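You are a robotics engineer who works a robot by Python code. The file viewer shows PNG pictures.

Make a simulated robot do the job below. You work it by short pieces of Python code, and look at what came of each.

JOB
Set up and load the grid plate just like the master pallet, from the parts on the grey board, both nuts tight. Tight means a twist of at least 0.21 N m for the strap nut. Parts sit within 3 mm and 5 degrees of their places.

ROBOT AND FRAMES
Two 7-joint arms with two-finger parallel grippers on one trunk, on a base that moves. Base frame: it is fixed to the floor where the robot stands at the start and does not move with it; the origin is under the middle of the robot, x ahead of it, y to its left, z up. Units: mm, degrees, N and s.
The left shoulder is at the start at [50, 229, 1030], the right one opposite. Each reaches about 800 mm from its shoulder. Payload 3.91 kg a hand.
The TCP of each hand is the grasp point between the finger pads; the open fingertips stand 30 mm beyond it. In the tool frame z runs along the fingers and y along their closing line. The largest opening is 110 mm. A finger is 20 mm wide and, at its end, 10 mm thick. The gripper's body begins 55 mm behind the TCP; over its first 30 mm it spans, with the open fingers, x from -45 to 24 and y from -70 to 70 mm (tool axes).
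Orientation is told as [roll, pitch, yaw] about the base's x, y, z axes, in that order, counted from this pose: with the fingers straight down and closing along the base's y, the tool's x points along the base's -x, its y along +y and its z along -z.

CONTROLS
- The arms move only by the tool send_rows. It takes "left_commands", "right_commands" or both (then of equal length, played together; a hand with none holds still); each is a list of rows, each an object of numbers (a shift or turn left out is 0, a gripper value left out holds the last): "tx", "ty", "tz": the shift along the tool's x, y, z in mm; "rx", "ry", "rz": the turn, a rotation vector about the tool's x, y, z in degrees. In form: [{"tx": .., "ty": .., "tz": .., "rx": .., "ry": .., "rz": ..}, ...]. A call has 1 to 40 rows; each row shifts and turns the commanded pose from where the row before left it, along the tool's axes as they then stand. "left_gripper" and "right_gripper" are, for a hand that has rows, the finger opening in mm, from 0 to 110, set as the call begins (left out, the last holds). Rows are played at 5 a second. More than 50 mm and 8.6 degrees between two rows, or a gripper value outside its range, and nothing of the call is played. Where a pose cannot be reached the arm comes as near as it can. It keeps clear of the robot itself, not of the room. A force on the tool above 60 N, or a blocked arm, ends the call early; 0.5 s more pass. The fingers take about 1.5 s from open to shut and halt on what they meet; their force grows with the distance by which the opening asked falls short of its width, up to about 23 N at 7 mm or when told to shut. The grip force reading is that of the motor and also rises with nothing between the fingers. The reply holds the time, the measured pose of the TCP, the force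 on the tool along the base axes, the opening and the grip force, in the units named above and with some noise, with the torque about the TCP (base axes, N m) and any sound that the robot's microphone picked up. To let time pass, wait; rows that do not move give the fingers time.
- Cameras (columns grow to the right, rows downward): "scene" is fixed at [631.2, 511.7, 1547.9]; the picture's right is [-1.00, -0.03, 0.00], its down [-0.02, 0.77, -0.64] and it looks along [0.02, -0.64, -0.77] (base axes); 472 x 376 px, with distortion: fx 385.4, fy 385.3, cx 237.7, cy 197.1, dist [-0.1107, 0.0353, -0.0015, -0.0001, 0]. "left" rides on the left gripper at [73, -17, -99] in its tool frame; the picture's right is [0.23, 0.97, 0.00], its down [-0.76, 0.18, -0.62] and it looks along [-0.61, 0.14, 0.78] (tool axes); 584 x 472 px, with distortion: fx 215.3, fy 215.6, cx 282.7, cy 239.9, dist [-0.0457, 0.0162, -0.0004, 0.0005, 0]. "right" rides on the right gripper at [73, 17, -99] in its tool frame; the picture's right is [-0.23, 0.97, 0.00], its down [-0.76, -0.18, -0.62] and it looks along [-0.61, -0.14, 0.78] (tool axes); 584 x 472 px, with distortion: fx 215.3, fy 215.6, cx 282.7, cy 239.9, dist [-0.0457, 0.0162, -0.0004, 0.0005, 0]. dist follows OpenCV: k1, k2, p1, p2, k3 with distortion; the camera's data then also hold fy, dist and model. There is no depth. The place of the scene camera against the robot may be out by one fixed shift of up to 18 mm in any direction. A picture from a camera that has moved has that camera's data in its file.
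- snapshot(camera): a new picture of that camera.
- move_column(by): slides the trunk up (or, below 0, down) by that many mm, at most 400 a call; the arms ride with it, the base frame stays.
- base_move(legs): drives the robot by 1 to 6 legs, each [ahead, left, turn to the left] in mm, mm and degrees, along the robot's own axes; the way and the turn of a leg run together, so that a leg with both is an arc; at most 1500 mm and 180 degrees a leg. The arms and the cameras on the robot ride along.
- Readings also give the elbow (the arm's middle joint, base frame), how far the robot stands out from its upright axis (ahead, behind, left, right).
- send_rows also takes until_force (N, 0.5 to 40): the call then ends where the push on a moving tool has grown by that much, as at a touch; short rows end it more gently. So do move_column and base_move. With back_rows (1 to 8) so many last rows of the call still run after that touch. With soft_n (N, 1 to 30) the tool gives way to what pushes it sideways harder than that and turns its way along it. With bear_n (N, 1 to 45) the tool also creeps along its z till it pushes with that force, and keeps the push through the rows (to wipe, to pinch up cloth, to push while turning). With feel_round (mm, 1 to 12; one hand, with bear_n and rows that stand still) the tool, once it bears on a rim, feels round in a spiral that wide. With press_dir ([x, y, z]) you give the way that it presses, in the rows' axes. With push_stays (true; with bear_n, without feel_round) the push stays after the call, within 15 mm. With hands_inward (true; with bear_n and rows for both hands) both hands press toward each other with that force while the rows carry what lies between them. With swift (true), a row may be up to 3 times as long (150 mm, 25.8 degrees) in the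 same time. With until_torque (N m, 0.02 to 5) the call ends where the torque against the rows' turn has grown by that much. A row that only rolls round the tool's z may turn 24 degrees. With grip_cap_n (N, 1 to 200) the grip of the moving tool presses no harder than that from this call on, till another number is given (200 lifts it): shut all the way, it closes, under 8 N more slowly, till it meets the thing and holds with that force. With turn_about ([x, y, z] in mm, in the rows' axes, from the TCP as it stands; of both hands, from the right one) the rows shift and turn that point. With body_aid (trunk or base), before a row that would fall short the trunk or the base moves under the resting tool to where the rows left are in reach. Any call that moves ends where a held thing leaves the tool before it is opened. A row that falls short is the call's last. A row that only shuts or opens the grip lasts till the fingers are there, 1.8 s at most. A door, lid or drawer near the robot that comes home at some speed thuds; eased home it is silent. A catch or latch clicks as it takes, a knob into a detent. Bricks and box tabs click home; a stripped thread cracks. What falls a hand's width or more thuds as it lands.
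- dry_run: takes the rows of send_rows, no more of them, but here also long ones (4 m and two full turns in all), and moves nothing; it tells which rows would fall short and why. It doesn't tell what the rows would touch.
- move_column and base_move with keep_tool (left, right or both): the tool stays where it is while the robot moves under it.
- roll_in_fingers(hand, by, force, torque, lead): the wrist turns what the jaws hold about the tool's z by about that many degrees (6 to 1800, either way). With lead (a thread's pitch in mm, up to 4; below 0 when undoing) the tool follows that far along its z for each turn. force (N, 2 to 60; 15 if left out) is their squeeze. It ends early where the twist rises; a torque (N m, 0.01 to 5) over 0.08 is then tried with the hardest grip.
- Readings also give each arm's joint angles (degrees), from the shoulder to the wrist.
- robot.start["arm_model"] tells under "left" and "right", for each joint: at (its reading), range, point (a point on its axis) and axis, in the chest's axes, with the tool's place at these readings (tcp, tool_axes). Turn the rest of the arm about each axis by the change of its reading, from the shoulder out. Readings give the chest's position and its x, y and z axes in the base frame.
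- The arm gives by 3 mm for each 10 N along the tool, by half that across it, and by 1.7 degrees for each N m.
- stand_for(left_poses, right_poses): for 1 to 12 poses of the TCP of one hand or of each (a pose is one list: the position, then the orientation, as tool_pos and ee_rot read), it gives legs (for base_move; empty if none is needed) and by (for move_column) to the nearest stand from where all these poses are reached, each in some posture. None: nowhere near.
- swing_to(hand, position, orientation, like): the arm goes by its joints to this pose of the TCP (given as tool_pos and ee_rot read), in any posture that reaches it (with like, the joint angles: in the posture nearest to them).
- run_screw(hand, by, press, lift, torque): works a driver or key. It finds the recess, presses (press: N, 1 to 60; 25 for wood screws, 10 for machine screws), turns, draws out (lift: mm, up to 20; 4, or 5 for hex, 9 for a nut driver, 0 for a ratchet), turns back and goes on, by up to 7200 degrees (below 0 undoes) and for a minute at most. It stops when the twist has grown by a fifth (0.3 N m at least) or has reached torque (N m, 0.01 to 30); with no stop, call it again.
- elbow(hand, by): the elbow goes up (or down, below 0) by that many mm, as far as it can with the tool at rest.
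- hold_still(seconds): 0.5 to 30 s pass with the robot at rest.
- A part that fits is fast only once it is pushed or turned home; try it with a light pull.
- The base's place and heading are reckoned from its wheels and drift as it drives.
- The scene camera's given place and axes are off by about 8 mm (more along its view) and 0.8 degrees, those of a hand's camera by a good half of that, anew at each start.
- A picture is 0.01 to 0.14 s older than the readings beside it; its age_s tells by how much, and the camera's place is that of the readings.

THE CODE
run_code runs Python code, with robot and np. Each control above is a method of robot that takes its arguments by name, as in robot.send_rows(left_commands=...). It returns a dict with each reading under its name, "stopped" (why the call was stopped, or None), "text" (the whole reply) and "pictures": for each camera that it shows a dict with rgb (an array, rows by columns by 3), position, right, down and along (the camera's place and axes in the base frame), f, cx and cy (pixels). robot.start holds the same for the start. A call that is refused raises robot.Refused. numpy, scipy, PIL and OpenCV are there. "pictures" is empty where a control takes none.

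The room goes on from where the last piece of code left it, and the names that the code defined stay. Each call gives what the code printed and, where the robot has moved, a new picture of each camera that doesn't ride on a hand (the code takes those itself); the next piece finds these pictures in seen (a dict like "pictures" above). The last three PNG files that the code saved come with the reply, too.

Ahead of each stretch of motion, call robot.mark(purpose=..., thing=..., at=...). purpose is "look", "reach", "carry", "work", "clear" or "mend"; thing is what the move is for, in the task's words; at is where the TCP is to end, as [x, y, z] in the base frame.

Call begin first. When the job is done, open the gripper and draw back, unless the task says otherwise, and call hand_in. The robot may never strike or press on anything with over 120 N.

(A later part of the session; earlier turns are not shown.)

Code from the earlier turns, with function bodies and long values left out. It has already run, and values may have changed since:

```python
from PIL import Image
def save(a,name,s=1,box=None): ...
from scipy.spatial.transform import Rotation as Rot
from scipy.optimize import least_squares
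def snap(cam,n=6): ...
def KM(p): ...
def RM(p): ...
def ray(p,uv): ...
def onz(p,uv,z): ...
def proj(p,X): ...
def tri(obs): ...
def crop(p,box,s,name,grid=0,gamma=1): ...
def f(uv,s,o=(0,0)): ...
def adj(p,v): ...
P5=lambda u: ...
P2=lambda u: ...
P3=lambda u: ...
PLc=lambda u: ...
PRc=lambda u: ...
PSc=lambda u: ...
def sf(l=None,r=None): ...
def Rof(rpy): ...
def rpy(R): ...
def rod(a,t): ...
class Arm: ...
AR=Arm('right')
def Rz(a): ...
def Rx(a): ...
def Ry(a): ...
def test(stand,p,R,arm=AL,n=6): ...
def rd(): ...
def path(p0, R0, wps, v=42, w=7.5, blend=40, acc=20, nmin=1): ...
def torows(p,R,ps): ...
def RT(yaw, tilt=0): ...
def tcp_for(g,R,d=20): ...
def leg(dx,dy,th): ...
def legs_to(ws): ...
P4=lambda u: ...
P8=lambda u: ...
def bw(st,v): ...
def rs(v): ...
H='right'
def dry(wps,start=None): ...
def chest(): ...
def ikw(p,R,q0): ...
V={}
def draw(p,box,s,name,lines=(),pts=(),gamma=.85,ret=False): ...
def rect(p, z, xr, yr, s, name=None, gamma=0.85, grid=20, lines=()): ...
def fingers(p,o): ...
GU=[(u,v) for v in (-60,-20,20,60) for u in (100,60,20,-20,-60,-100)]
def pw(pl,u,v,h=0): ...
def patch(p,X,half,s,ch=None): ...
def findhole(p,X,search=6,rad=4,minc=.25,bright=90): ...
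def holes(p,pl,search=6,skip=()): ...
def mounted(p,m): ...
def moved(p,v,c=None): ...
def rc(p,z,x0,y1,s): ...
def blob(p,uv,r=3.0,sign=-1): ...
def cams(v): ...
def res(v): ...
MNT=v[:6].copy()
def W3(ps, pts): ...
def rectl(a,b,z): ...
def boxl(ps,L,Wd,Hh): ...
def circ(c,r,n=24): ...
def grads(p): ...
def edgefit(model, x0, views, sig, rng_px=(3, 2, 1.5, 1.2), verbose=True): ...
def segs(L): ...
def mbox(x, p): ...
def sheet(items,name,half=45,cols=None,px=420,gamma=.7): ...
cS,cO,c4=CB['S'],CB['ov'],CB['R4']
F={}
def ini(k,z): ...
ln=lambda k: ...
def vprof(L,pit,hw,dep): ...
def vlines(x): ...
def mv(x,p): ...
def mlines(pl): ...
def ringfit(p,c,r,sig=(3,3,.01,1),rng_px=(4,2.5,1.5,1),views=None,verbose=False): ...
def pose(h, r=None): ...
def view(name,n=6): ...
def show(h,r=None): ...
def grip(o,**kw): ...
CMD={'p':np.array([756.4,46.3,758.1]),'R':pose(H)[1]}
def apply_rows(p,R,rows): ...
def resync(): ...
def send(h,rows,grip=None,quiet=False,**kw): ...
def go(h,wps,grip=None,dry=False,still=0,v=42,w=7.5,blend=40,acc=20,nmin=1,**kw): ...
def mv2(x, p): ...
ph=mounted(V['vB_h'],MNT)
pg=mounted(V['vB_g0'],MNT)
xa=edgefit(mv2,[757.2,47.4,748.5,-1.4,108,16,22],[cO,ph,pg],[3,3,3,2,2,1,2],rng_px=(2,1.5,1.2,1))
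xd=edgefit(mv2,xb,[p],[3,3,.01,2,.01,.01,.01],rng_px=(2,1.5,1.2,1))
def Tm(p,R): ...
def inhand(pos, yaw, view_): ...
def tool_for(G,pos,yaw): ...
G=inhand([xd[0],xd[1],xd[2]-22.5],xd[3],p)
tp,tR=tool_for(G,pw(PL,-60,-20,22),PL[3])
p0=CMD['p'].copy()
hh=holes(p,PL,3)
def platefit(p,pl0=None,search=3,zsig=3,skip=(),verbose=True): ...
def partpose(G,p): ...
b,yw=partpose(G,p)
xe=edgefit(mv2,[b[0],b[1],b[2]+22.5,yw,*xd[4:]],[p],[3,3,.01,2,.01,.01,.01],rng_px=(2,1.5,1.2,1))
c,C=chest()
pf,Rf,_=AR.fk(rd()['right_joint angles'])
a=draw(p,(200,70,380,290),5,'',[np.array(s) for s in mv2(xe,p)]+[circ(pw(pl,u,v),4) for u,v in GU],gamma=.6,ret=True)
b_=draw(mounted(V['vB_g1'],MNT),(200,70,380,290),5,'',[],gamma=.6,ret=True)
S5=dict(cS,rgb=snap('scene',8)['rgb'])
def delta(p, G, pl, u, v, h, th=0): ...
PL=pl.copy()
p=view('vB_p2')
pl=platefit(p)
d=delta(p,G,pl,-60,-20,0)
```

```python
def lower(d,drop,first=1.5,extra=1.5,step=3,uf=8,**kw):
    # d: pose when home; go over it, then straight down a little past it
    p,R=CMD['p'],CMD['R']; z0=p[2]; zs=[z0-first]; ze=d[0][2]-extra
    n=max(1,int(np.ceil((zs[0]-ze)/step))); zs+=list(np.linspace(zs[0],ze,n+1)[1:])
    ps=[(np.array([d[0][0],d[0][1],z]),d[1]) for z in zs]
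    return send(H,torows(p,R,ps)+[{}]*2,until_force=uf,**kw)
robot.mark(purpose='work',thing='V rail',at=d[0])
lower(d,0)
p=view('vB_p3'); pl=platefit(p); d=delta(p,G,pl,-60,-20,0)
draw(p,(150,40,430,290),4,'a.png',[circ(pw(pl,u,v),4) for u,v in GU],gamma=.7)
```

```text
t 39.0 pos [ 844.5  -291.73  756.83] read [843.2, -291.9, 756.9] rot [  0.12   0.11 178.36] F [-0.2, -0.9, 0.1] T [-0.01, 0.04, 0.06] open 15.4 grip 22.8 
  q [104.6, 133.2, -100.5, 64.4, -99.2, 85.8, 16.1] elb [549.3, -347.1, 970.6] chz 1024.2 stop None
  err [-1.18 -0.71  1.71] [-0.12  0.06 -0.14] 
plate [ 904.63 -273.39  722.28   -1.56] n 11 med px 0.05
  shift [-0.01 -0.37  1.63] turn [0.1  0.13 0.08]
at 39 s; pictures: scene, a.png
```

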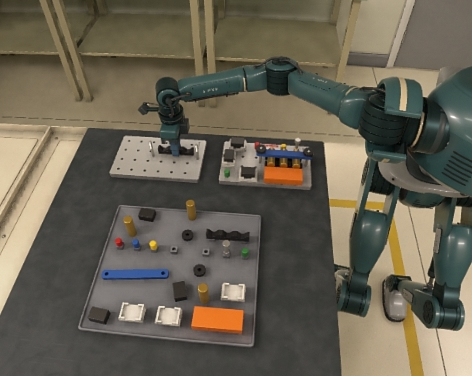

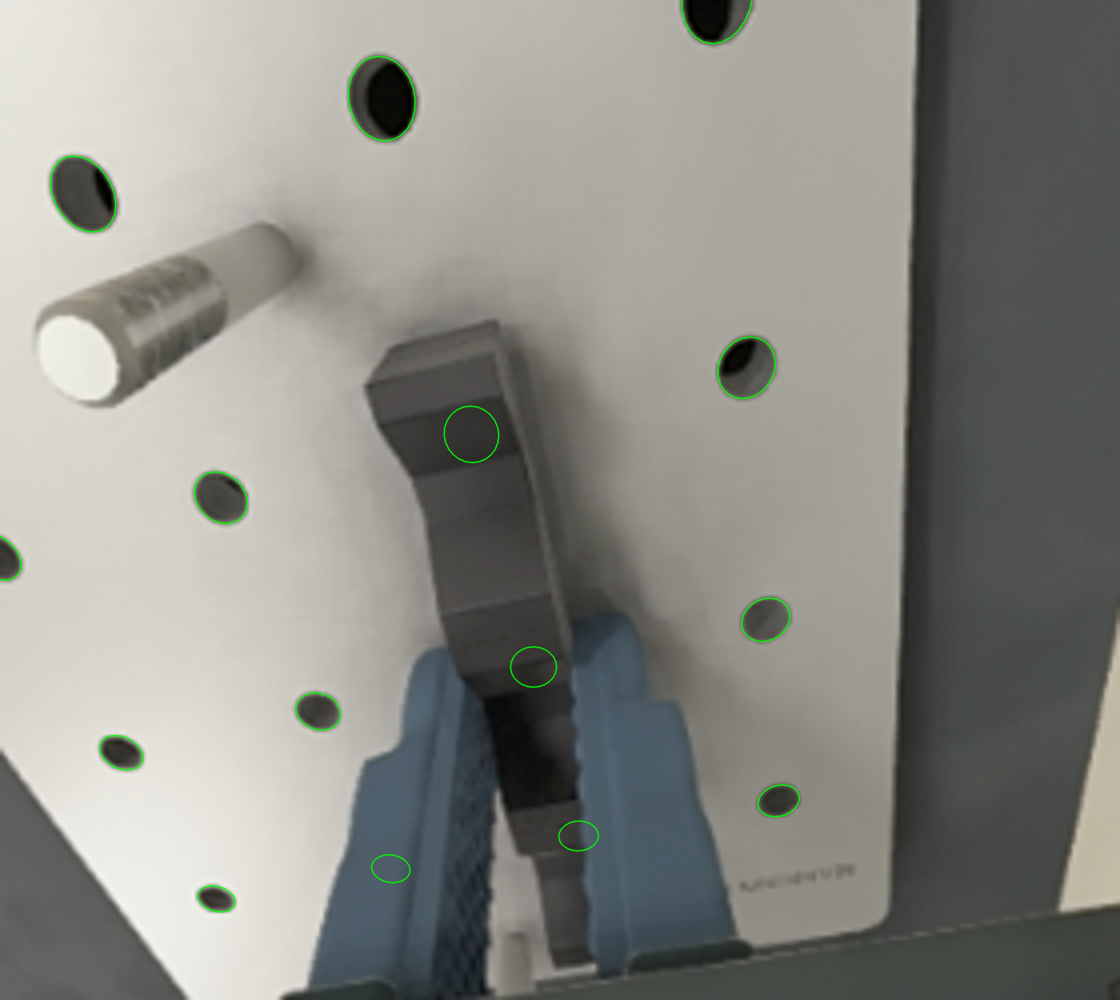

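```python
def down(dz,step=1.5,uf=6,still=2,**kw):
    p,R=CMD['p'],CMD['R']; n=max(1,int(np.ceil(dz/step)))
    return send(H,torows(p,R,[(p-[0,0,dz*(i+1)/n],R) for i in range(n)])+[{}]*still,until_force=uf,**kw)
down(4)
p=view('vB_p4'); pl=platefit(p); d=delta(p,G,pl,-60,-20,0)
b,yw=partpose(G,p)
xe=edgefit(mv2,[b[0],b[1],b[2]+22.5,yw,*xd[4:]],[p],[3,3,1,2,.01,.01,2],rng_px=(2,1.5,1.2,1)); print(b)
draw(p,(150,40,430,290),4,'a.png',[circ(pw(pl,u,v),4) for u,v in GU]+[np.array(s) for s in mv2(xe,p)],gamma=.7)
```

```text
t 40.2 pos [ 844.5  -291.74  756.74] read [843.1, -291.9, 756.8] rot [  0.11   0.1  178.31] F [0.7, 0.9, 0.5] T [0.04, 0.05, 0.02] open 15.4 grip 22.5 
  q [104.4, 133.2, -100.5, 64.3, -99.1, 85.7, 16.2] elb [552.1, -346.8, 969.2] chz 1024.1 stop stopped in row 4 (right hand): the force on the tool changed by as much as was asked; the commanded pose now lies on the row's line, as far along as the tool got
  NOTE ["stopped in row 4 (right hand): the force on the tool changed by as much as was asked; the commanded pose now lies on the row's line, as far along as the tool got"]
  err [0. 0. 0.] [0. 0. 0.] resynced
plate [ 904.73 -273.35  722.21   -1.57] n 11 med px 0.04
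  shift [ 0.09 -0.32  1.66] turn [0.08 0.12 0.12]
[ 844.78 -291.84  745.02   -1.68  106.92   16.03   21.98] n 114 med 0.24
[ 844.2  -291.44  720.56]
at 40 s; pictures: scene, a.png
```

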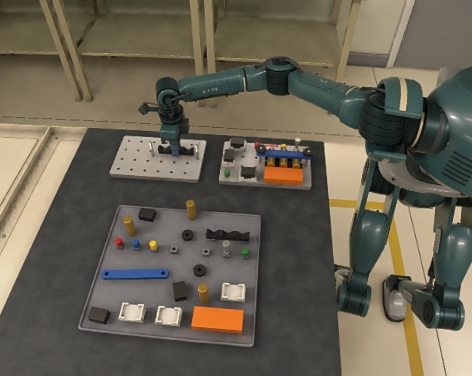

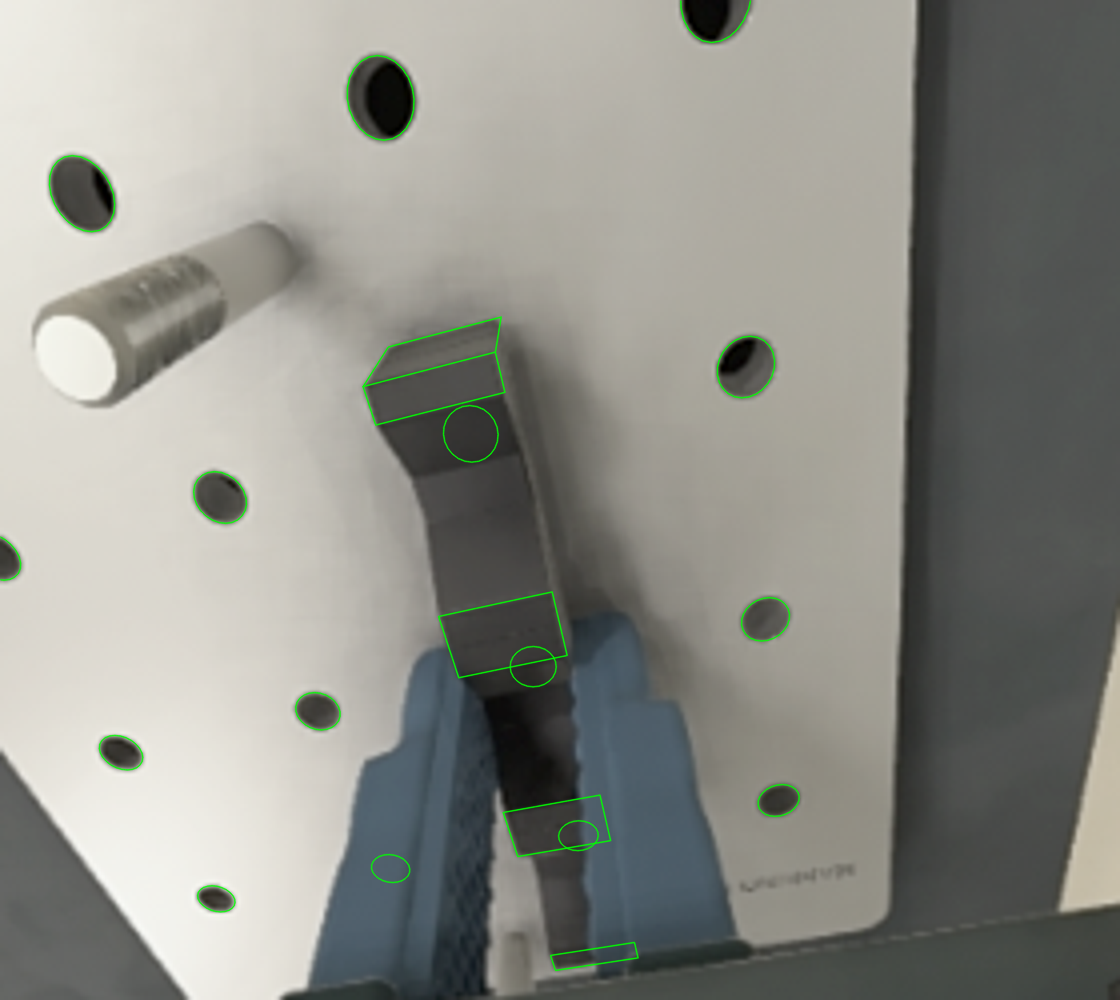

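```python
def mv3(x,p):
    o=mv2(x,p)
    if p is pg or p is pg1 or p is ph: return o[12:16]+o[16:]
    if p is cO: return o[8:]
    return o
pg1=mounted(V['vB_g1'],MNT)
F['vA']=edgefit(mv3,[666.5,4.5,748,-1.3,*xa[4:]],[cS,cO,c4,pg1],[3,3,.01,1,.01,.01,.01],rng_px=(3,2,1.5,1.2,1))
sheet([(q,F['vA'][:3]+([35,0,0] if q is pg1 else [0,0,0]),[np.array(s) for s in mv2(F['vA'],q)]) for q in (cS,cO,c4,pg1)],'a.png',half=60,px=500,cols=2,gamma=.55)
```

```text
[665.56   5.52 748.    -2.04 106.92  16.03  22.63] n 111 med 0.22
at 40 s; pictures: a.png
```

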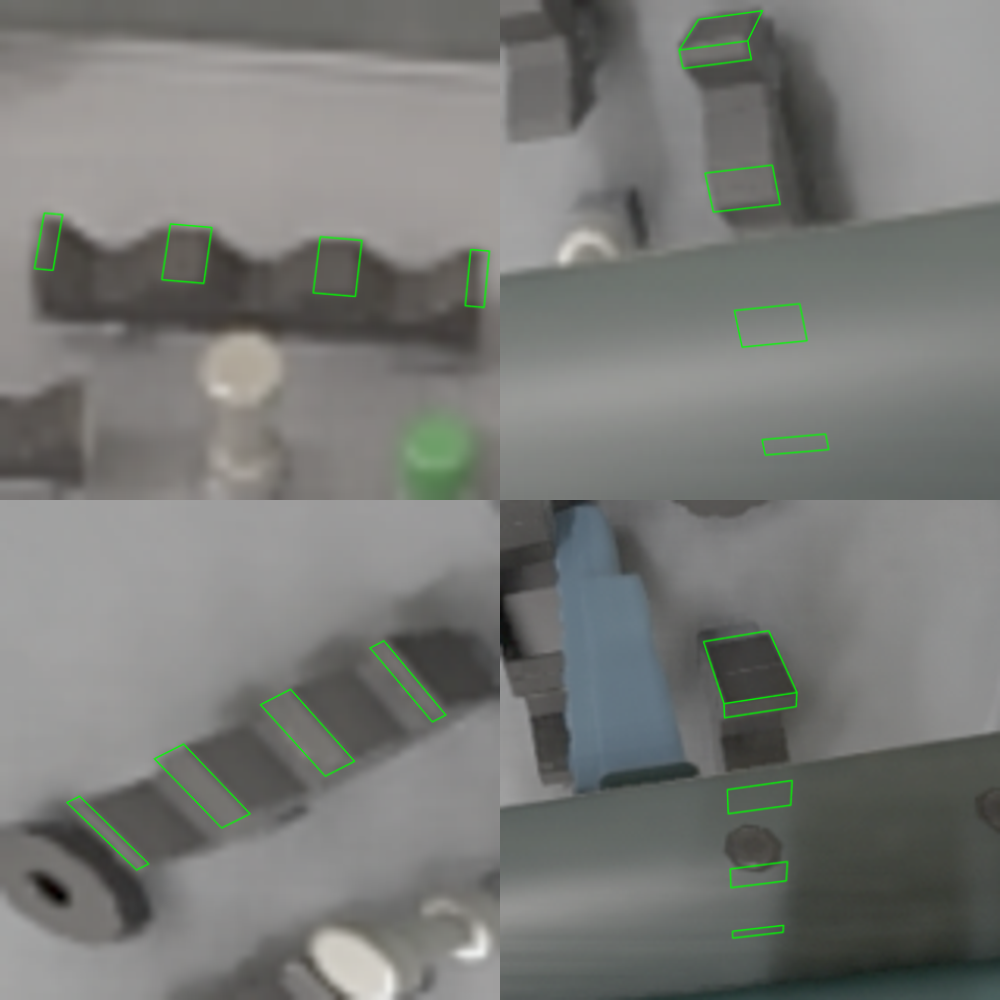

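```python
robot.mark(purpose='clear',thing='V rail',at=CMD['p']+[0,0,70])
grip(30,quiet=True)
x=F['vA']; Rg=RT(180-1.5,0); tg_=np.array([x[0],x[1],761.])
robot.mark(purpose='reach',thing='second V rail',at=tg_)
go(H,[(CMD['p']+[0,0,78],CMD['R']),([x[0],x[1],830],Rg),(tg_,Rg)],still=2,acc=14,blend=35)
p=view('vA_g0')
xb=edgefit(mv2,[x[0],x[1],748,-1.5,*xa[4:]],[p],[3,3,.01,2,.01,.01,.01],rng_px=(3,2,1.5,1.2,1))
draw(p,(100,0,480,290),3,'a.png',[np.array(s) for s in mv2(xb,p)]+fingers(p,30),gamma=.6)
```

```text
t 44.3 pos [664.4    7.45 760.66] read [665.3, 7.3, 759.8] rot [  0.12   0.08 178.22] F [-0.5, 0.6, 0.9] T [0.0, 0.0, 0.01] open 30.2 grip 0.0 
  q [99.1, 116.6, -110.4, 115.2, -99.1, 80.9, 83.9] elb [605.2, -280.4, 999.1] chz 1028.1 stop None
  err [-1.16  1.93 -0.34] [-0.12 -0.08 -0.28] 
Traceback (most recent call last):
  File "code36", line 8, in <module>
    xb=edgefit(mv2,[x[0],x[1],748,-1.5,*xa[4:]],[p],[3,3,.01,2,.01,.01,.01],rng_px=(3,2,1.5,1.2,1))
  File "code24", line 44, in edgefit
    o=least_squares(rs,x,loss='cauchy',x_scale=np.minimum(sig,1)); x=o.x
  File "code24", line 41, in rs
    s=np.array(model(y,p),float)[si[m]]; X=s[:,0]+tt[m,None]*(s[:,1]-s[:,0])
      ~~~~~~~~~~~~~~~~~~~~~~~~~~^^^^^^^
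IndexError: index 16 is out of bounds for axis 0 with size 16
at 44 s; pictures: scene
```

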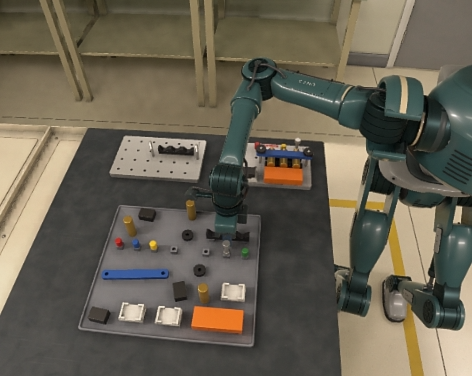

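```python
def mv2(x,p):
    Lh,b=x[4]/2,x[5]/2; out=[]
    for u0,u1 in ((-Lh,-49),(-23,-13),(13,23),(49,Lh)):
        out+=segs(W3(x[:4],[[u0,-b,0],[u1,-b,0],[u1,b,0],[u0,b,0],[u0,-b,0]]))
    return out+segs(W3(x[:4],[[Lh,-b,0],[Lh,-b,-x[6]],[Lh,b,-x[6]],[Lh,b,0]]))
xb=edgefit(mv2,[x[0],x[1],748,-1.5,*xa[4:]],[p],[3,3,.01,2,.01,.01,.01],rng_px=(3,2,1.5,1.2,1))
draw(p,(100,0,480,290),3,'a.png',[np.array(s) for s in mv2(xb,p)]+fingers(p,30),gamma=.6)
print(p['tcp'])
```

```text
[664.14   4.71 748.    -1.38 106.92  16.03  22.63] n 120 med 0.14
[664.4    7.45 760.66]
at 44 s; pictures: a.png
```

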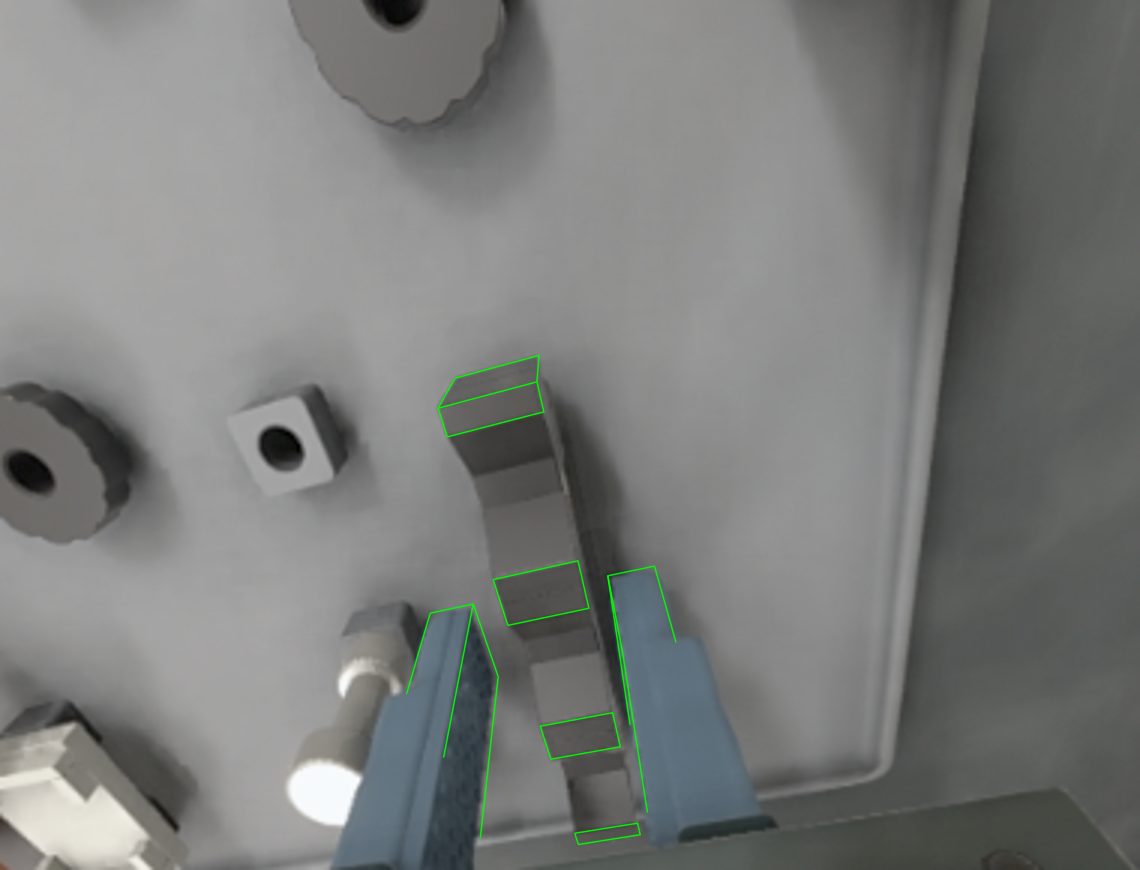

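```python
def nudge(dp,dyaw=0,**kw): return go(H,[(CMD['p']+np.array(dp,float),Rz(dyaw)@CMD['R'])],**kw)
nudge([0,-2.6,0],.3,grip=24,quiet=True)
grip(0)
p=view('vA_g1'); xd=edgefit(mv2,xb,[p],[3,3,.01,2,.01,.01,.01],rng_px=(2,1.5,1.2,1))
G=inhand([xd[0],xd[1],xd[2]-21.5],xd[3],p); print(G[:3,3])
PL=np.array([904.8,-273.3,721.9,-1.57])
tp,tR=tool_for(G,pw(PL,-60,20,15),PL[3]); tp+=[1.,1,-1]; print(tp)
robot.mark(purpose='carry',thing='second V rail',at=tp-[0,0,15])
p0=CMD['p'].copy()
go(H,[(p0+[0,0,90],CMD['R']),([tp[0],tp[1],845],tR),(tp,tR)],still=3,acc=14)
p=view('vA_p'); pl=platefit(p); b,yw=partpose(G,p); print('rail by G',b,yw)
xe=edgefit(mv2,[b[0],b[1],b[2]+21.5,yw,*xd[4:]],[p],[3,3,.01,2,.01,.01,.01],rng_px=(2,1.5,1.2,1))
d=delta(p,G,pl,-60,20,0)
draw(p,(100,0,480,290),3,'a.png',[circ(pw(pl,u,v),4) for u,v in GU]+[np.array(s) for s in mv2(xe,p)],gamma=.7)
```

```text
t 45.8 pos [666.3    4.16 761.21] read [665.8, 4.4, 761.2] rot [  0.12   0.13 178.76] F [-0.5, 0.7, -0.5] T [0.04, 0.0, -0.03] open 15.5 grip 22.9 
  q [98.9, 117.2, -110.1, 115.5, -99.2, 80.9, 83.0] elb [602.6, -285.2, 1001.4] chz 1028.1 stop None
  err [0.74 1.24 0.21] [-0.12 -0.12 -0.04] 
[665.75   4.29 748.    -1.26 106.92  16.03  22.63] n 109 med 0.12
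[-0.62 -0.19 34.7 ]
[ 846.91 -250.8   770.6 ]
t 49.3 pos [ 848.5  -250.75  768.42] read [847.2, -250.0, 768.4] rot [ -0.04  -0.01 178.36] F [-0.2, 0.0, -1.6] T [0.01, -0.03, -0.03] open 15.5 grip 22.3 
  q [104.6, 130.4, -101.1, 67.7, -98.8, 86.6, 22.1] elb [558.9, -337.9, 977.4] chz 1028.8 stop None
  err [ 1.59  0.05 -2.18] [ 0.16  0.13 -0.1 ] 
plate [ 905.58 -273.63  721.72   -1.58] n 8 med px 0.05
rail by G [ 847.88 -250.51  733.72] -1.6658282117866754
[ 848.02 -250.57  755.22   -1.67  106.92   16.03   22.63] n 104 med 0.22
  shift [ -1.8   -1.37 -12.  ] turn [-0.16 -0.13  0.09]
at 49 s; pictures: scene, a.png
```

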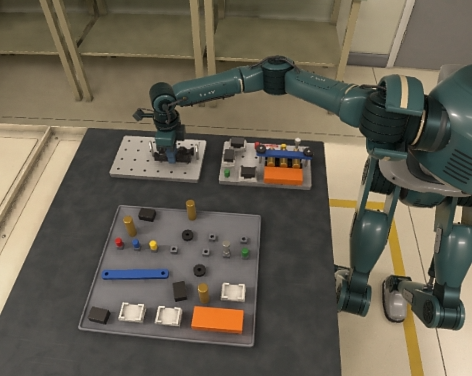

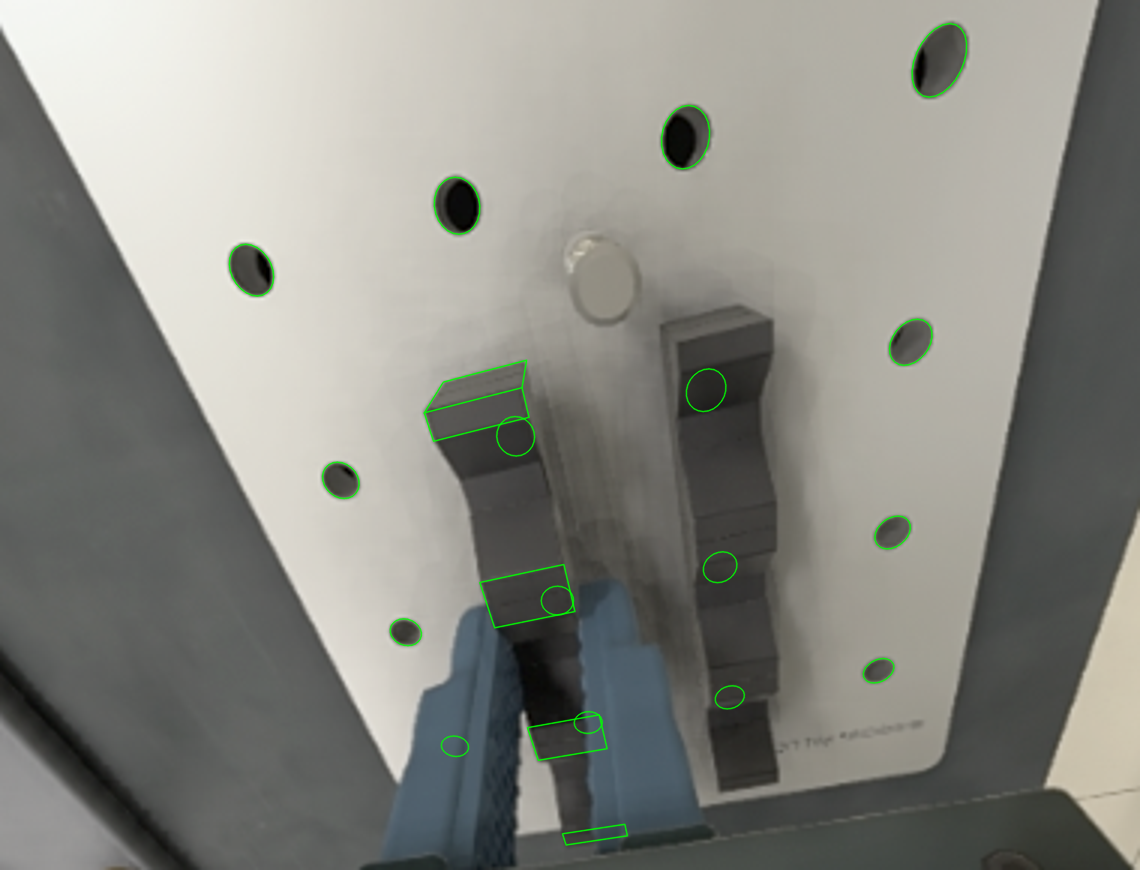

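```python
def align(G,u,v,th=0,tol=.9,h=None,name='al',skip=(),tries=3):
    for i in range(tries):
        p=view(name+str(i)); pl=platefit(p,skip=skip); d=delta(p,G,pl,u,v,0,th); e=d[0]-CMD['p']
        if np.hypot(e[0],e[1])<tol or i==tries-1: return d,p,pl
        z=CMD['p'][2] if h is None else d[0][2]+h
        go(H,[([d[0][0],d[0][1],z],d[1])],still=2,quiet=True)
d,p,pl=align(G,-60,20,tol=1.0)
robot.mark(purpose='work',thing='second V rail',at=d[0])
lower(d,0,first=1,extra=4,uf=7)
p=view('vA_p3'); pl=platefit(p); d=delta(p,G,pl,-60,20,0)
b,yw=partpose(G,p)
xe=edgefit(mv2,[b[0],b[1],b[2]+21.5,yw,*xd[4:]],[p],[3,3,1,2,.01,.01,.01],rng_px=(2,1.5,1.2,1)); print(b)
draw(p,(100,0,480,290),3,'a.png',[circ(pw(pl,u,v),4) for u,v in GU]+[np.array(s) for s in mv2(xe,p)],gamma=.7)
```

```text
plate [ 905.58 -273.63  721.73   -1.58] n 8 med px 0.05
  shift [ -1.8   -1.37 -11.99] turn [-0.16 -0.13  0.08]
plate [ 905.72 -273.57  722.19   -1.54] n 8 med px 0.05
  shift [  0.15   0.75 -11.81] turn [-0.06 -0.15  0.1 ]
t 52.1 pos [ 845.51 -252.94  754.93] read [845.5, -252.3, 756.7] rot [  0.11   0.26 178.53] F [0.9, -2.2, 0.1] T [0.02, 0.0, 0.0] open 15.5 grip 22.7 
  q [105.2, 130.8, -103.1, 67.8, -98.9, 84.8, 22.1] elb [560.5, -337.9, 977.1] chz 1028.8 stop stopped in row 8 (right hand): the force on the tool changed by as much as was asked; the commanded pose now lies on the row's line, as far along as the tool got
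  NOTE ["stopped in row 8 (right hand): the force on the tool changed by as much as was asked; the commanded pose now lies on the row's line, as far along as the tool got"]
  err [0. 0. 0.] [0. 0. 0.] resynced
plate [ 904.12 -274.55  719.9    -1.48] n 7 med px 0.05
  shift [-0.31 -0.2  -0.32] turn [-0.    0.14  0.01]
[ 845.33 -253.01  742.57   -1.45  106.92   16.03   22.63] n 116 med 0.15
[ 845.05 -252.81  720.23]
at 52 s; pictures: scene, a.png
```

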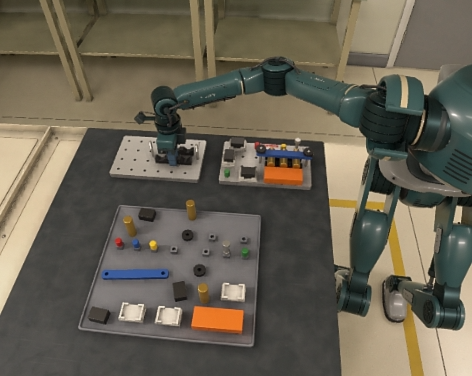

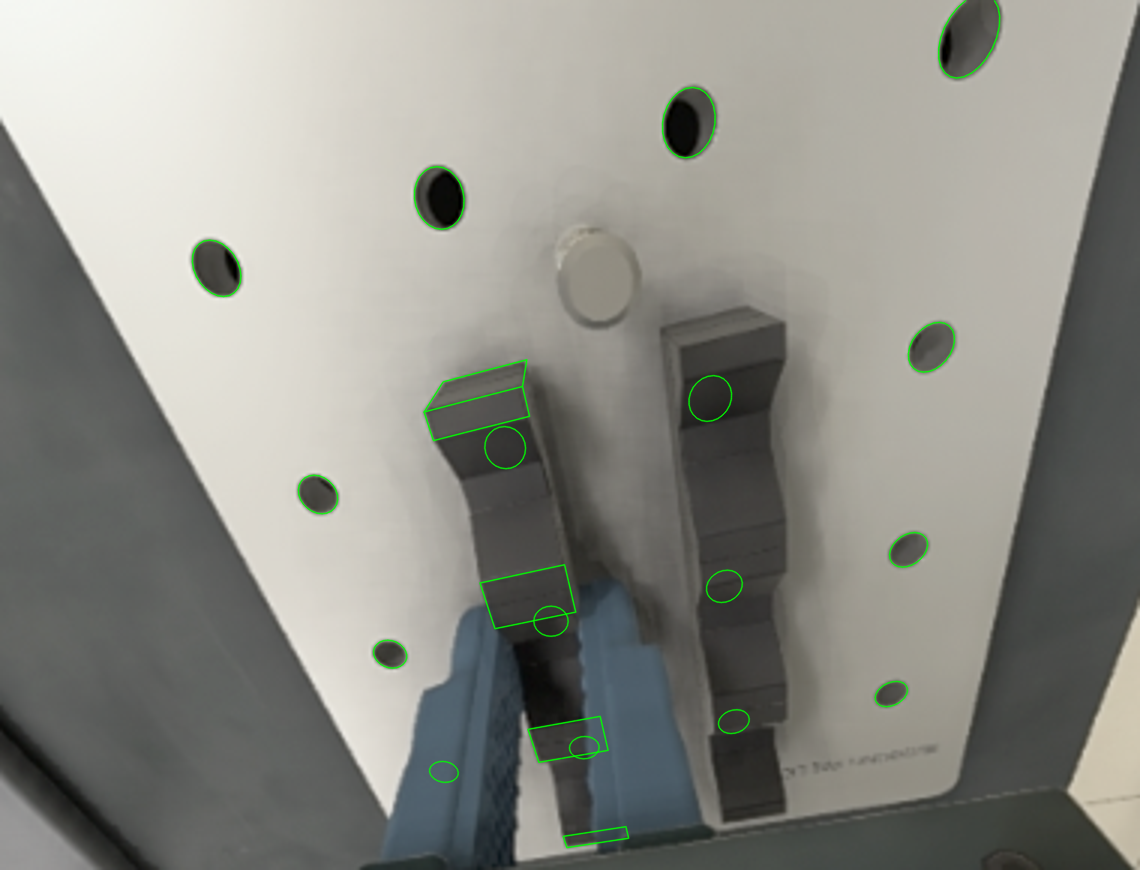

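```python
PL=np.array([904.8,-273.6,721.6,-1.56])
def platesync(p,pl):
    c=pw(pl,*(Rz(-pl[3])@(p['tcp']-pl[:3]))[:2]); c0=pw(PL,*(Rz(-pl[3])@(p['tcp']-pl[:3]))[:2])
    CMD['p']=p['tcp']-(c-c0); CMD['R']=Rz(PL[3]-pl[3])@p['R']; print('  synced',CMD['p'])
platesync(p,pl)
def mn(x,q):
    out=[]
    for c in (36,0):
        for s in(-1,1):
            out+=segs(W3(xr[:4],[[c+s*x[0],-8,0],[c+s*x[0],8,0]]))+segs(W3(xr[:4],[[c+s*x[1],-8,-x[2]],[c+s*x[1],8,-x[2]]]))
        out+=segs(W3(xr[:4],[[c-x[0],-8,0],[c-x[1],-8,-x[2]],[c+x[1],-8,-x[2]],[c+x[0],-8,0]]))
    return out
xr=np.array([*pw(pl,-60,-20,22.7),pl[3]])
xn=edgefit(mn,[13,3.5,9.5],[p],[2,3,3],rng_px=(3,2,1.5,1))
draw(p,(290,80,400,270),6,'a.png',[np.array(s) for s in mn(xn,p)],gamma=.5)
def corner_tcp(c,R): return np.array(c,float)-R@np.array([-10,0,30.])
x=F['orange']; Ro=RT(180+x[3],35); to=corner_tcp(W3(x[:4],[-2,0,-7.5]),Ro); print(to)
go(H,[(CMD['p']+[0,0,80],CMD['R']),(to+[0,0,85],Ro),(to+[0,0,30],Ro)],dry=True)
```

```text
synced [ 846.22 -251.91  756.63]
[13.46  3.01 11.28] n 118 med 0.19
[659.97 225.64 770.32]
17 every row is in reach
at 52 s; pictures: scene, a.png
```

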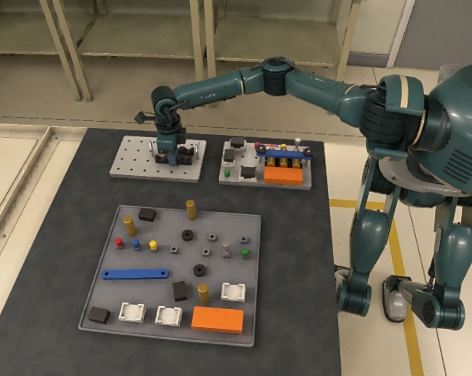

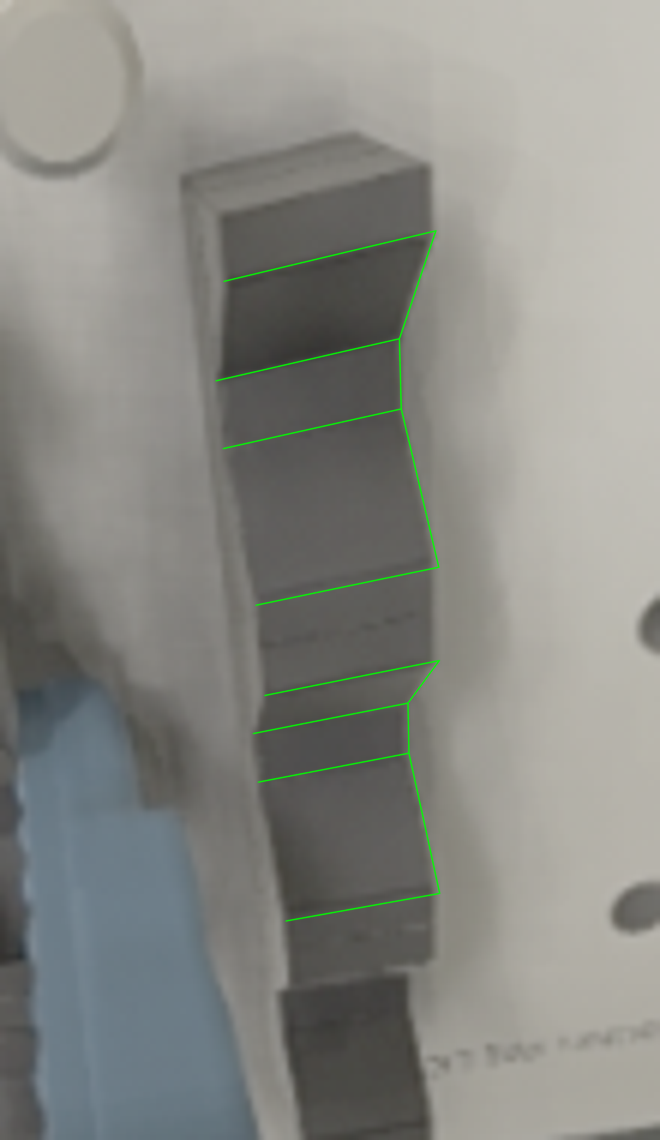

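```python
def release(o,up,thing,wait=2,dirn=(0,0,1)):
    p,R=CMD['p'],CMD['R']; e=p+np.array(dirn,float)*up
    robot.mark(purpose='clear',thing=thing,at=e)
    return send(H,[{}]*wait+torows(p,R,path(p,R,[(e,R)],acc=16)),grip=o,quiet=True)
release(28,45,'second V rail')
robot.mark(purpose='reach',thing='orange stop block',at=to)
go(H,[(CMD['p']+[0,20,45],CMD['R']),(to+[0,-20,75],Ro),(to+[0,0,22],Ro)],grip=64,still=2)
p=view('or_h')
def mbox2(x,p):  # top face, and the +x end face
    return segs(W3(x[:4],rectl(x[4]/2,x[5]/2,0)))
xo=edgefit(mbox,F['orange'],[p,cS,c4],[3,3,2,1,1,1],rng_px=(4,2.5,1.5,1))
xb=edgefit(mbox,xo,[p],[3,3,.01,1,.01,.01],rng_px=(3,2.5,1.5,1))
draw(p,(60,0,520,300),3,'a.png',[np.array(s) for s in mbox(xb,p)]+fingers(p,64),gamma=.9)
```

```text
t 57.4 pos [658.29 226.56 788.52] read [658.5, 226.3, 789.5] rot [ -0.01  35.24 178.69] F [0.0, 0.4, 0.1] T [-0.03, 0.0, 0.03] open 64.7 grip 0.1 
  q [86.6, 71.0, -102.2, 100.2, -125.9, 90.5, 117.4] elb [637.9, -48.0, 1023.3] chz 1034.7 stop None
  err [-1.68  0.91 -3.8 ] [-0.01 -0.24  0.03] 
[670.87 224.55 746.33  -1.22 107.17  45.77] n 283 med 0.12
[670.86 224.52 746.33  -1.2  107.17  45.77] n 179 med 0.11
at 57 s; pictures: scene, a.png
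```

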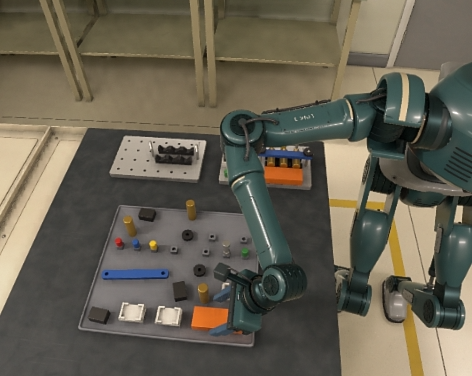

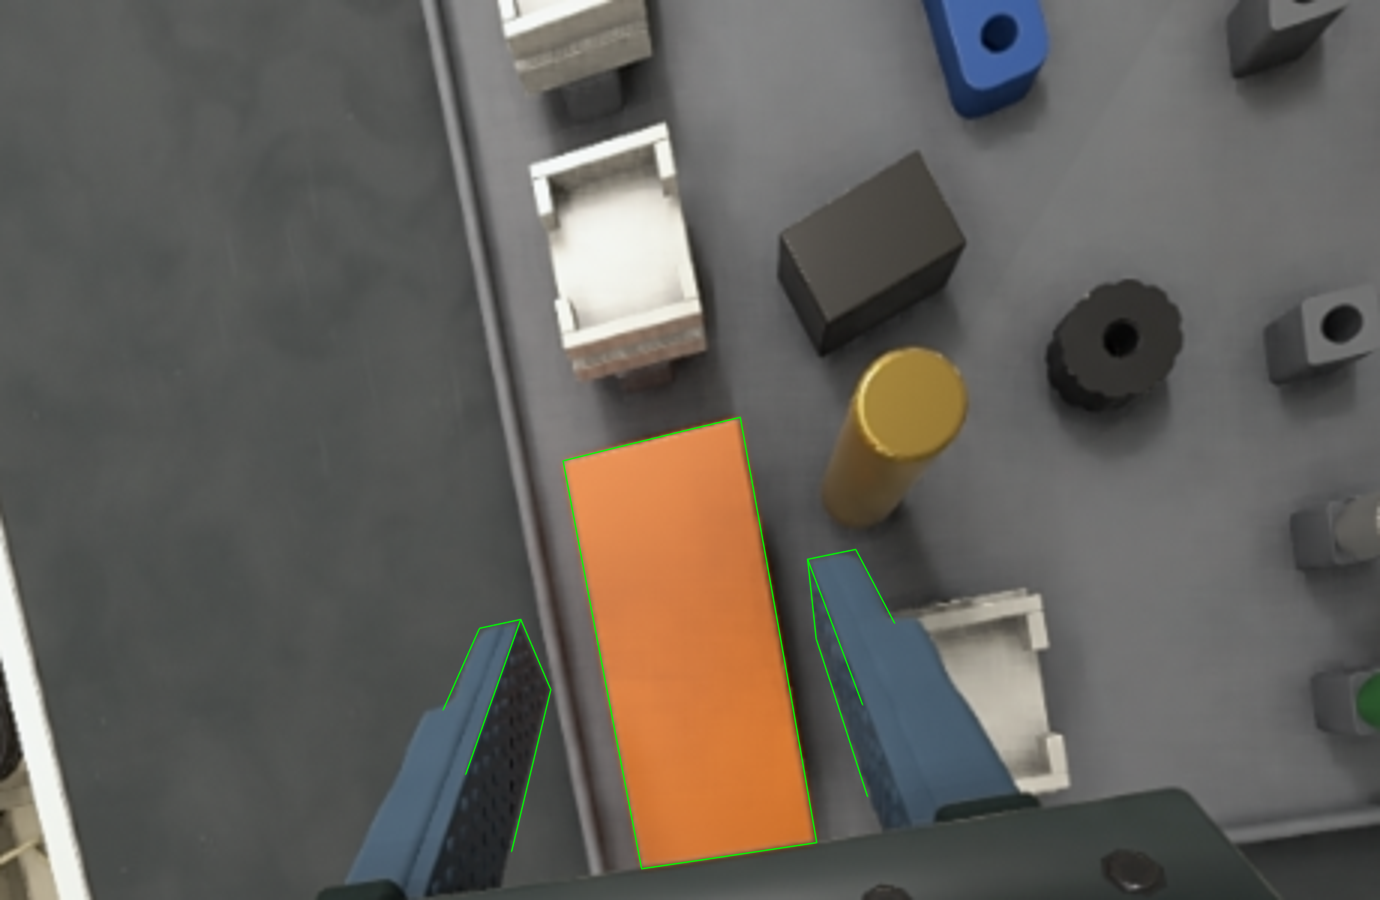

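```python
def rel(p,tp,tR):
    dR=tR@p['R'].T; print('  shift',tp-p['tcp'],'turn',np.degrees(Rot.from_matrix(dR).as_rotvec()))
    return CMD['p']+tp-p['tcp'],dR@CMD['R']
Ro=RT(180+xb[3],35)
go(H,[rel(p,corner_tcp(W3(xb[:4],[-2,0,-7.5]),Ro),Ro)],grip=56,still=2)
p=view('or_g0')
def mbox3(x,p):
    s=mbox(x,p); return s[:3]
xb=edgefit(mbox3,xb,[p],[3,3,3,1,.01,.01],rng_px=(4,2.5,1.5,1))
print('corner in block frame',Rz(-xb[3])@(p['tcp']+p['R']@[-10,0,30]-xb[:3]))
draw(p,(160,60,420,300),4,'a.png',[np.array(s) for s in mbox(xb,p)]+fingers(p,56),gamma=.9)
```

```text
shift [  1.56  -1.81 -19.38] turn [0.   0.24 0.11]
t 58.3 pos [660.1  225.13 771.74] read [661.7, 225.4, 771.6] rot [  0.09  34.54 178.69] F [0.1, -0.8, 0.1] T [0.01, 0.02, 0.01] open 56.6 grip 0.0 
  q [84.4, 70.7, -102.6, 99.0, -126.4, 87.9, 118.1] elb [638.7, -45.4, 1019.5] chz 1034.7 stop None
  err [-1.42  1.29 -1.2 ] [-0.07  0.22 -0.12] 
[670.36 224.57 747.8   -1.23 107.17  45.77] n 160 med 0.1
corner in block frame [-1.5   0.27 -6.44]
at 58 s; pictures: scene, a.png
```

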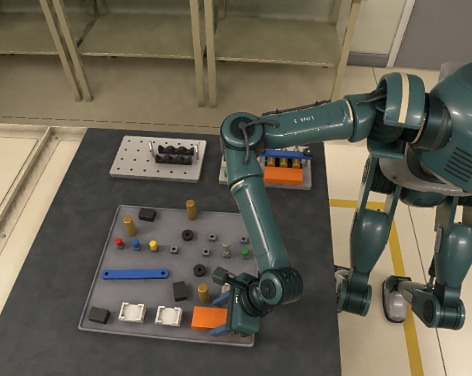

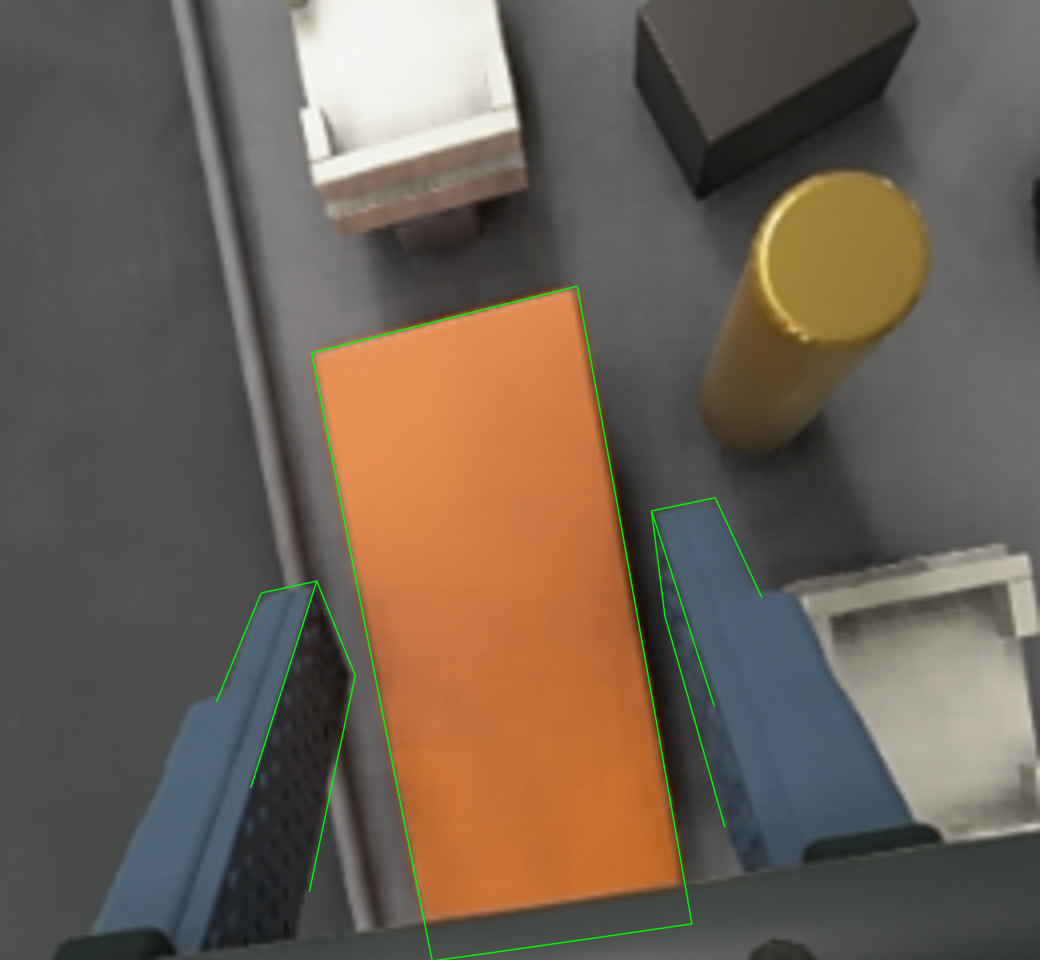

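```python
nudge([0,0,-1.5],grip=52,quiet=True)
grip(0)
p=view('or_g1'); xd=edgefit(mbox3,xb,[p],[3,3,3,1,.01,.01],rng_px=(4,2.5,1.5,1))
print('corner in block frame',Rz(-xd[3])@(p['tcp']+p['R']@[-10,0,30]-xd[:3]))
G=inhand([xd[0],xd[1],xd[2]-22.3],xd[3],p); xo=xd.copy()
tp,tR=tool_for(G,pw(PL,-60,60,22),PL[3]); print(tp)
robot.mark(purpose='carry',thing='orange stop block',at=tp-[0,0,22])
p0=CMD['p'].copy()
go(H,[(p0+[0,0,25],CMD['R'])],acc=7,v=12,still=1)
p=view('or_l'); b,yw=partpose(G,p); print(b,yw)
xe=edgefit(mbox3,[b[0],b[1],b[2]+22.3,yw,*xd[4:]],[p],[3,3,3,1,.01,.01],rng_px=(4,2.5,1.5,1))
draw(p,(160,60,420,300),4,'a.png',[np.array(s) for s in mbox(xe,p)]+fingers(p,46),gamma=.9)
```

```text
t 60.0 pos [661.87 224.63 769.65] read [661.9, 224.8, 770.6] rot [  0.03  34.55 178.84] F [0.5, 0.1, -0.2] T [-0.03, 0.0, -0.03] open 45.4 grip 23.3 
  q [84.3, 70.7, -102.7, 98.9, -126.5, 87.7, 118.1] elb [638.6, -46.0, 1020.0] chz 1034.7 stop None
  err [ 0.35  0.79 -1.79] [-0.02  0.21  0.06] 
[671.41 224.65 746.46  -1.03 107.17  45.77] n 155 med 0.11
corner in block frame [-0.75 -0.23 -7.19]
[ 836.92 -211.92  789.09]
t 61.1 pos [661.99 225.46 796.03] read [660.8, 226.0, 795.8] rot [  0.13  34.55 178.82] F [0.3, -0.1, -1.6] T [-0.01, 0.04, 0.0] open 45.4 grip 22.5 
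  q [86.5, 71.8, -100.8, 100.4, -125.3, 91.0, 116.0] elb [642.1, -49.9, 1023.7] chz 1034.7 stop None
  err [ 0.46  1.62 -0.41] [-0.1   0.22 -0.02] 
[671.52 225.4  750.54] -1.1087072026121203
[671.1  225.47 773.93  -1.28 107.17  45.77] n 172 med 0.13
at 61 s; pictures: scene, a.png
```

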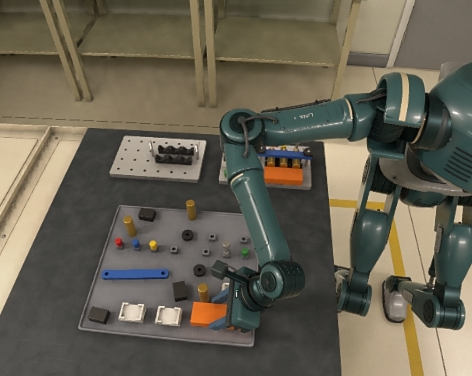

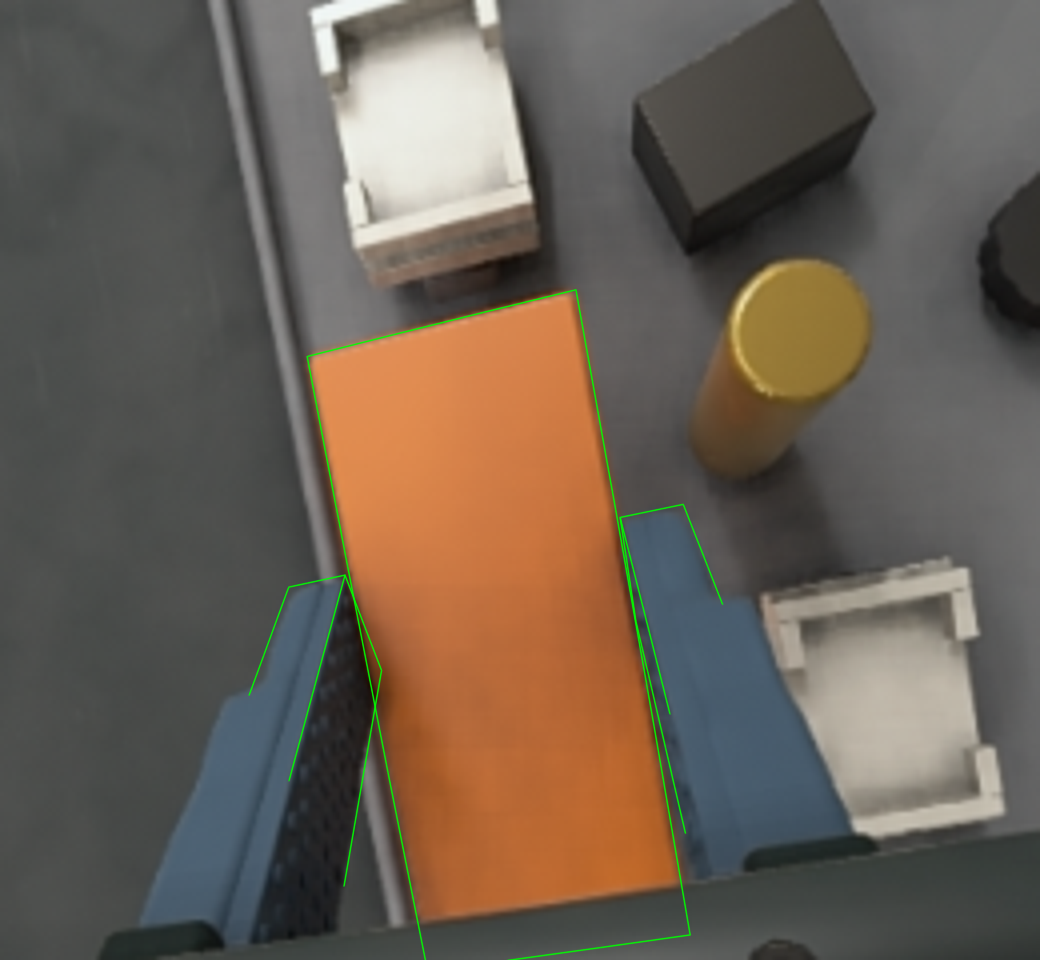

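```python
p0=CMD['p'].copy()
go(H,[(p0+[0,0,62],CMD['R']),([tp[0],tp[1],855],tR),(tp,tR)],still=3,acc=12,v=36,blend=35)
p=view('or_p'); pl=platefit(p); b,yw=partpose(G,p); print(b,yw)
xe=edgefit(mbox3,[b[0],b[1],b[2]+22.3,yw,*xd[4:]],[p],[3,3,3,1,.01,.01],rng_px=(4,2.5,1.5,1))
draw(p,(100,0,520,300),3,'a.png',[np.array(s) for s in mbox(xe,p)]+[circ(pw(pl,u,v),4) for u,v in GU],gamma=.9)
S6=dict(cS,rgb=snap('scene',10)['rgb'])
def holder(S,X):
    u=blob(S,proj(S,X),2.6); return onz(S,u,X[2])
for nm,x_ in (('vB',[756.9,47.4,725.3,-1.3]),('vA',[665,4.6,725.3,-1.3]),('orange',[670.9,224.6,725.3,-1.2])):
    print(nm,[Rz(-x_[3])@(holder(S6,W3(x_,[s*40,0,0]))-x_[:3]) for s in(-1,1)])
draw(S6,(170,270,270,350),10,'b.png',[W3([670.9,224.6,725.3,-1.2],rectl(54,23,0))]+[circ(W3([670.9,224.6,725.3,-1.2],[s*40,0,0]),4) for s in(-1,1)])
```

```text
t 65.9 pos [ 837.19 -211.44  787.82] read [837.0, -212.1, 788.0] rot [  0.14  34.57 178.29] F [0.3, 0.0, -1.4] T [0.0, 0.01, -0.03] open 45.4 grip 23.1 
  q [94.3, 144.6, -106.7, 103.4, -125.9, 54.4, 56.4] elb [496.7, -391.5, 1014.3] chz 1037.8 stop None
  err [ 0.28  0.5  -1.29] [-0.09 -0.01 -0.09] 
plate [ 907.14 -272.61  720.56   -1.54] n 11 med px 0.03
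[ 846.74 -211.6   742.33] -1.6516568754804315
[ 846.48 -211.51  764.81   -1.74  107.17   45.77] n 161 med 0.12
vB [array([-39.53,   0.86,   0.  ]), array([40.9 ,  0.51,  0.  ])]
vA [array([-38.15,   0.3 ,   0.  ]), array([41.77,  0.35,  0.  ])]
orange [array([-39.56,   3.39,   0.  ]), array([39.9 ,  3.73,  0.  ])]
at 66 s; pictures: scene, a.png, b.png
```

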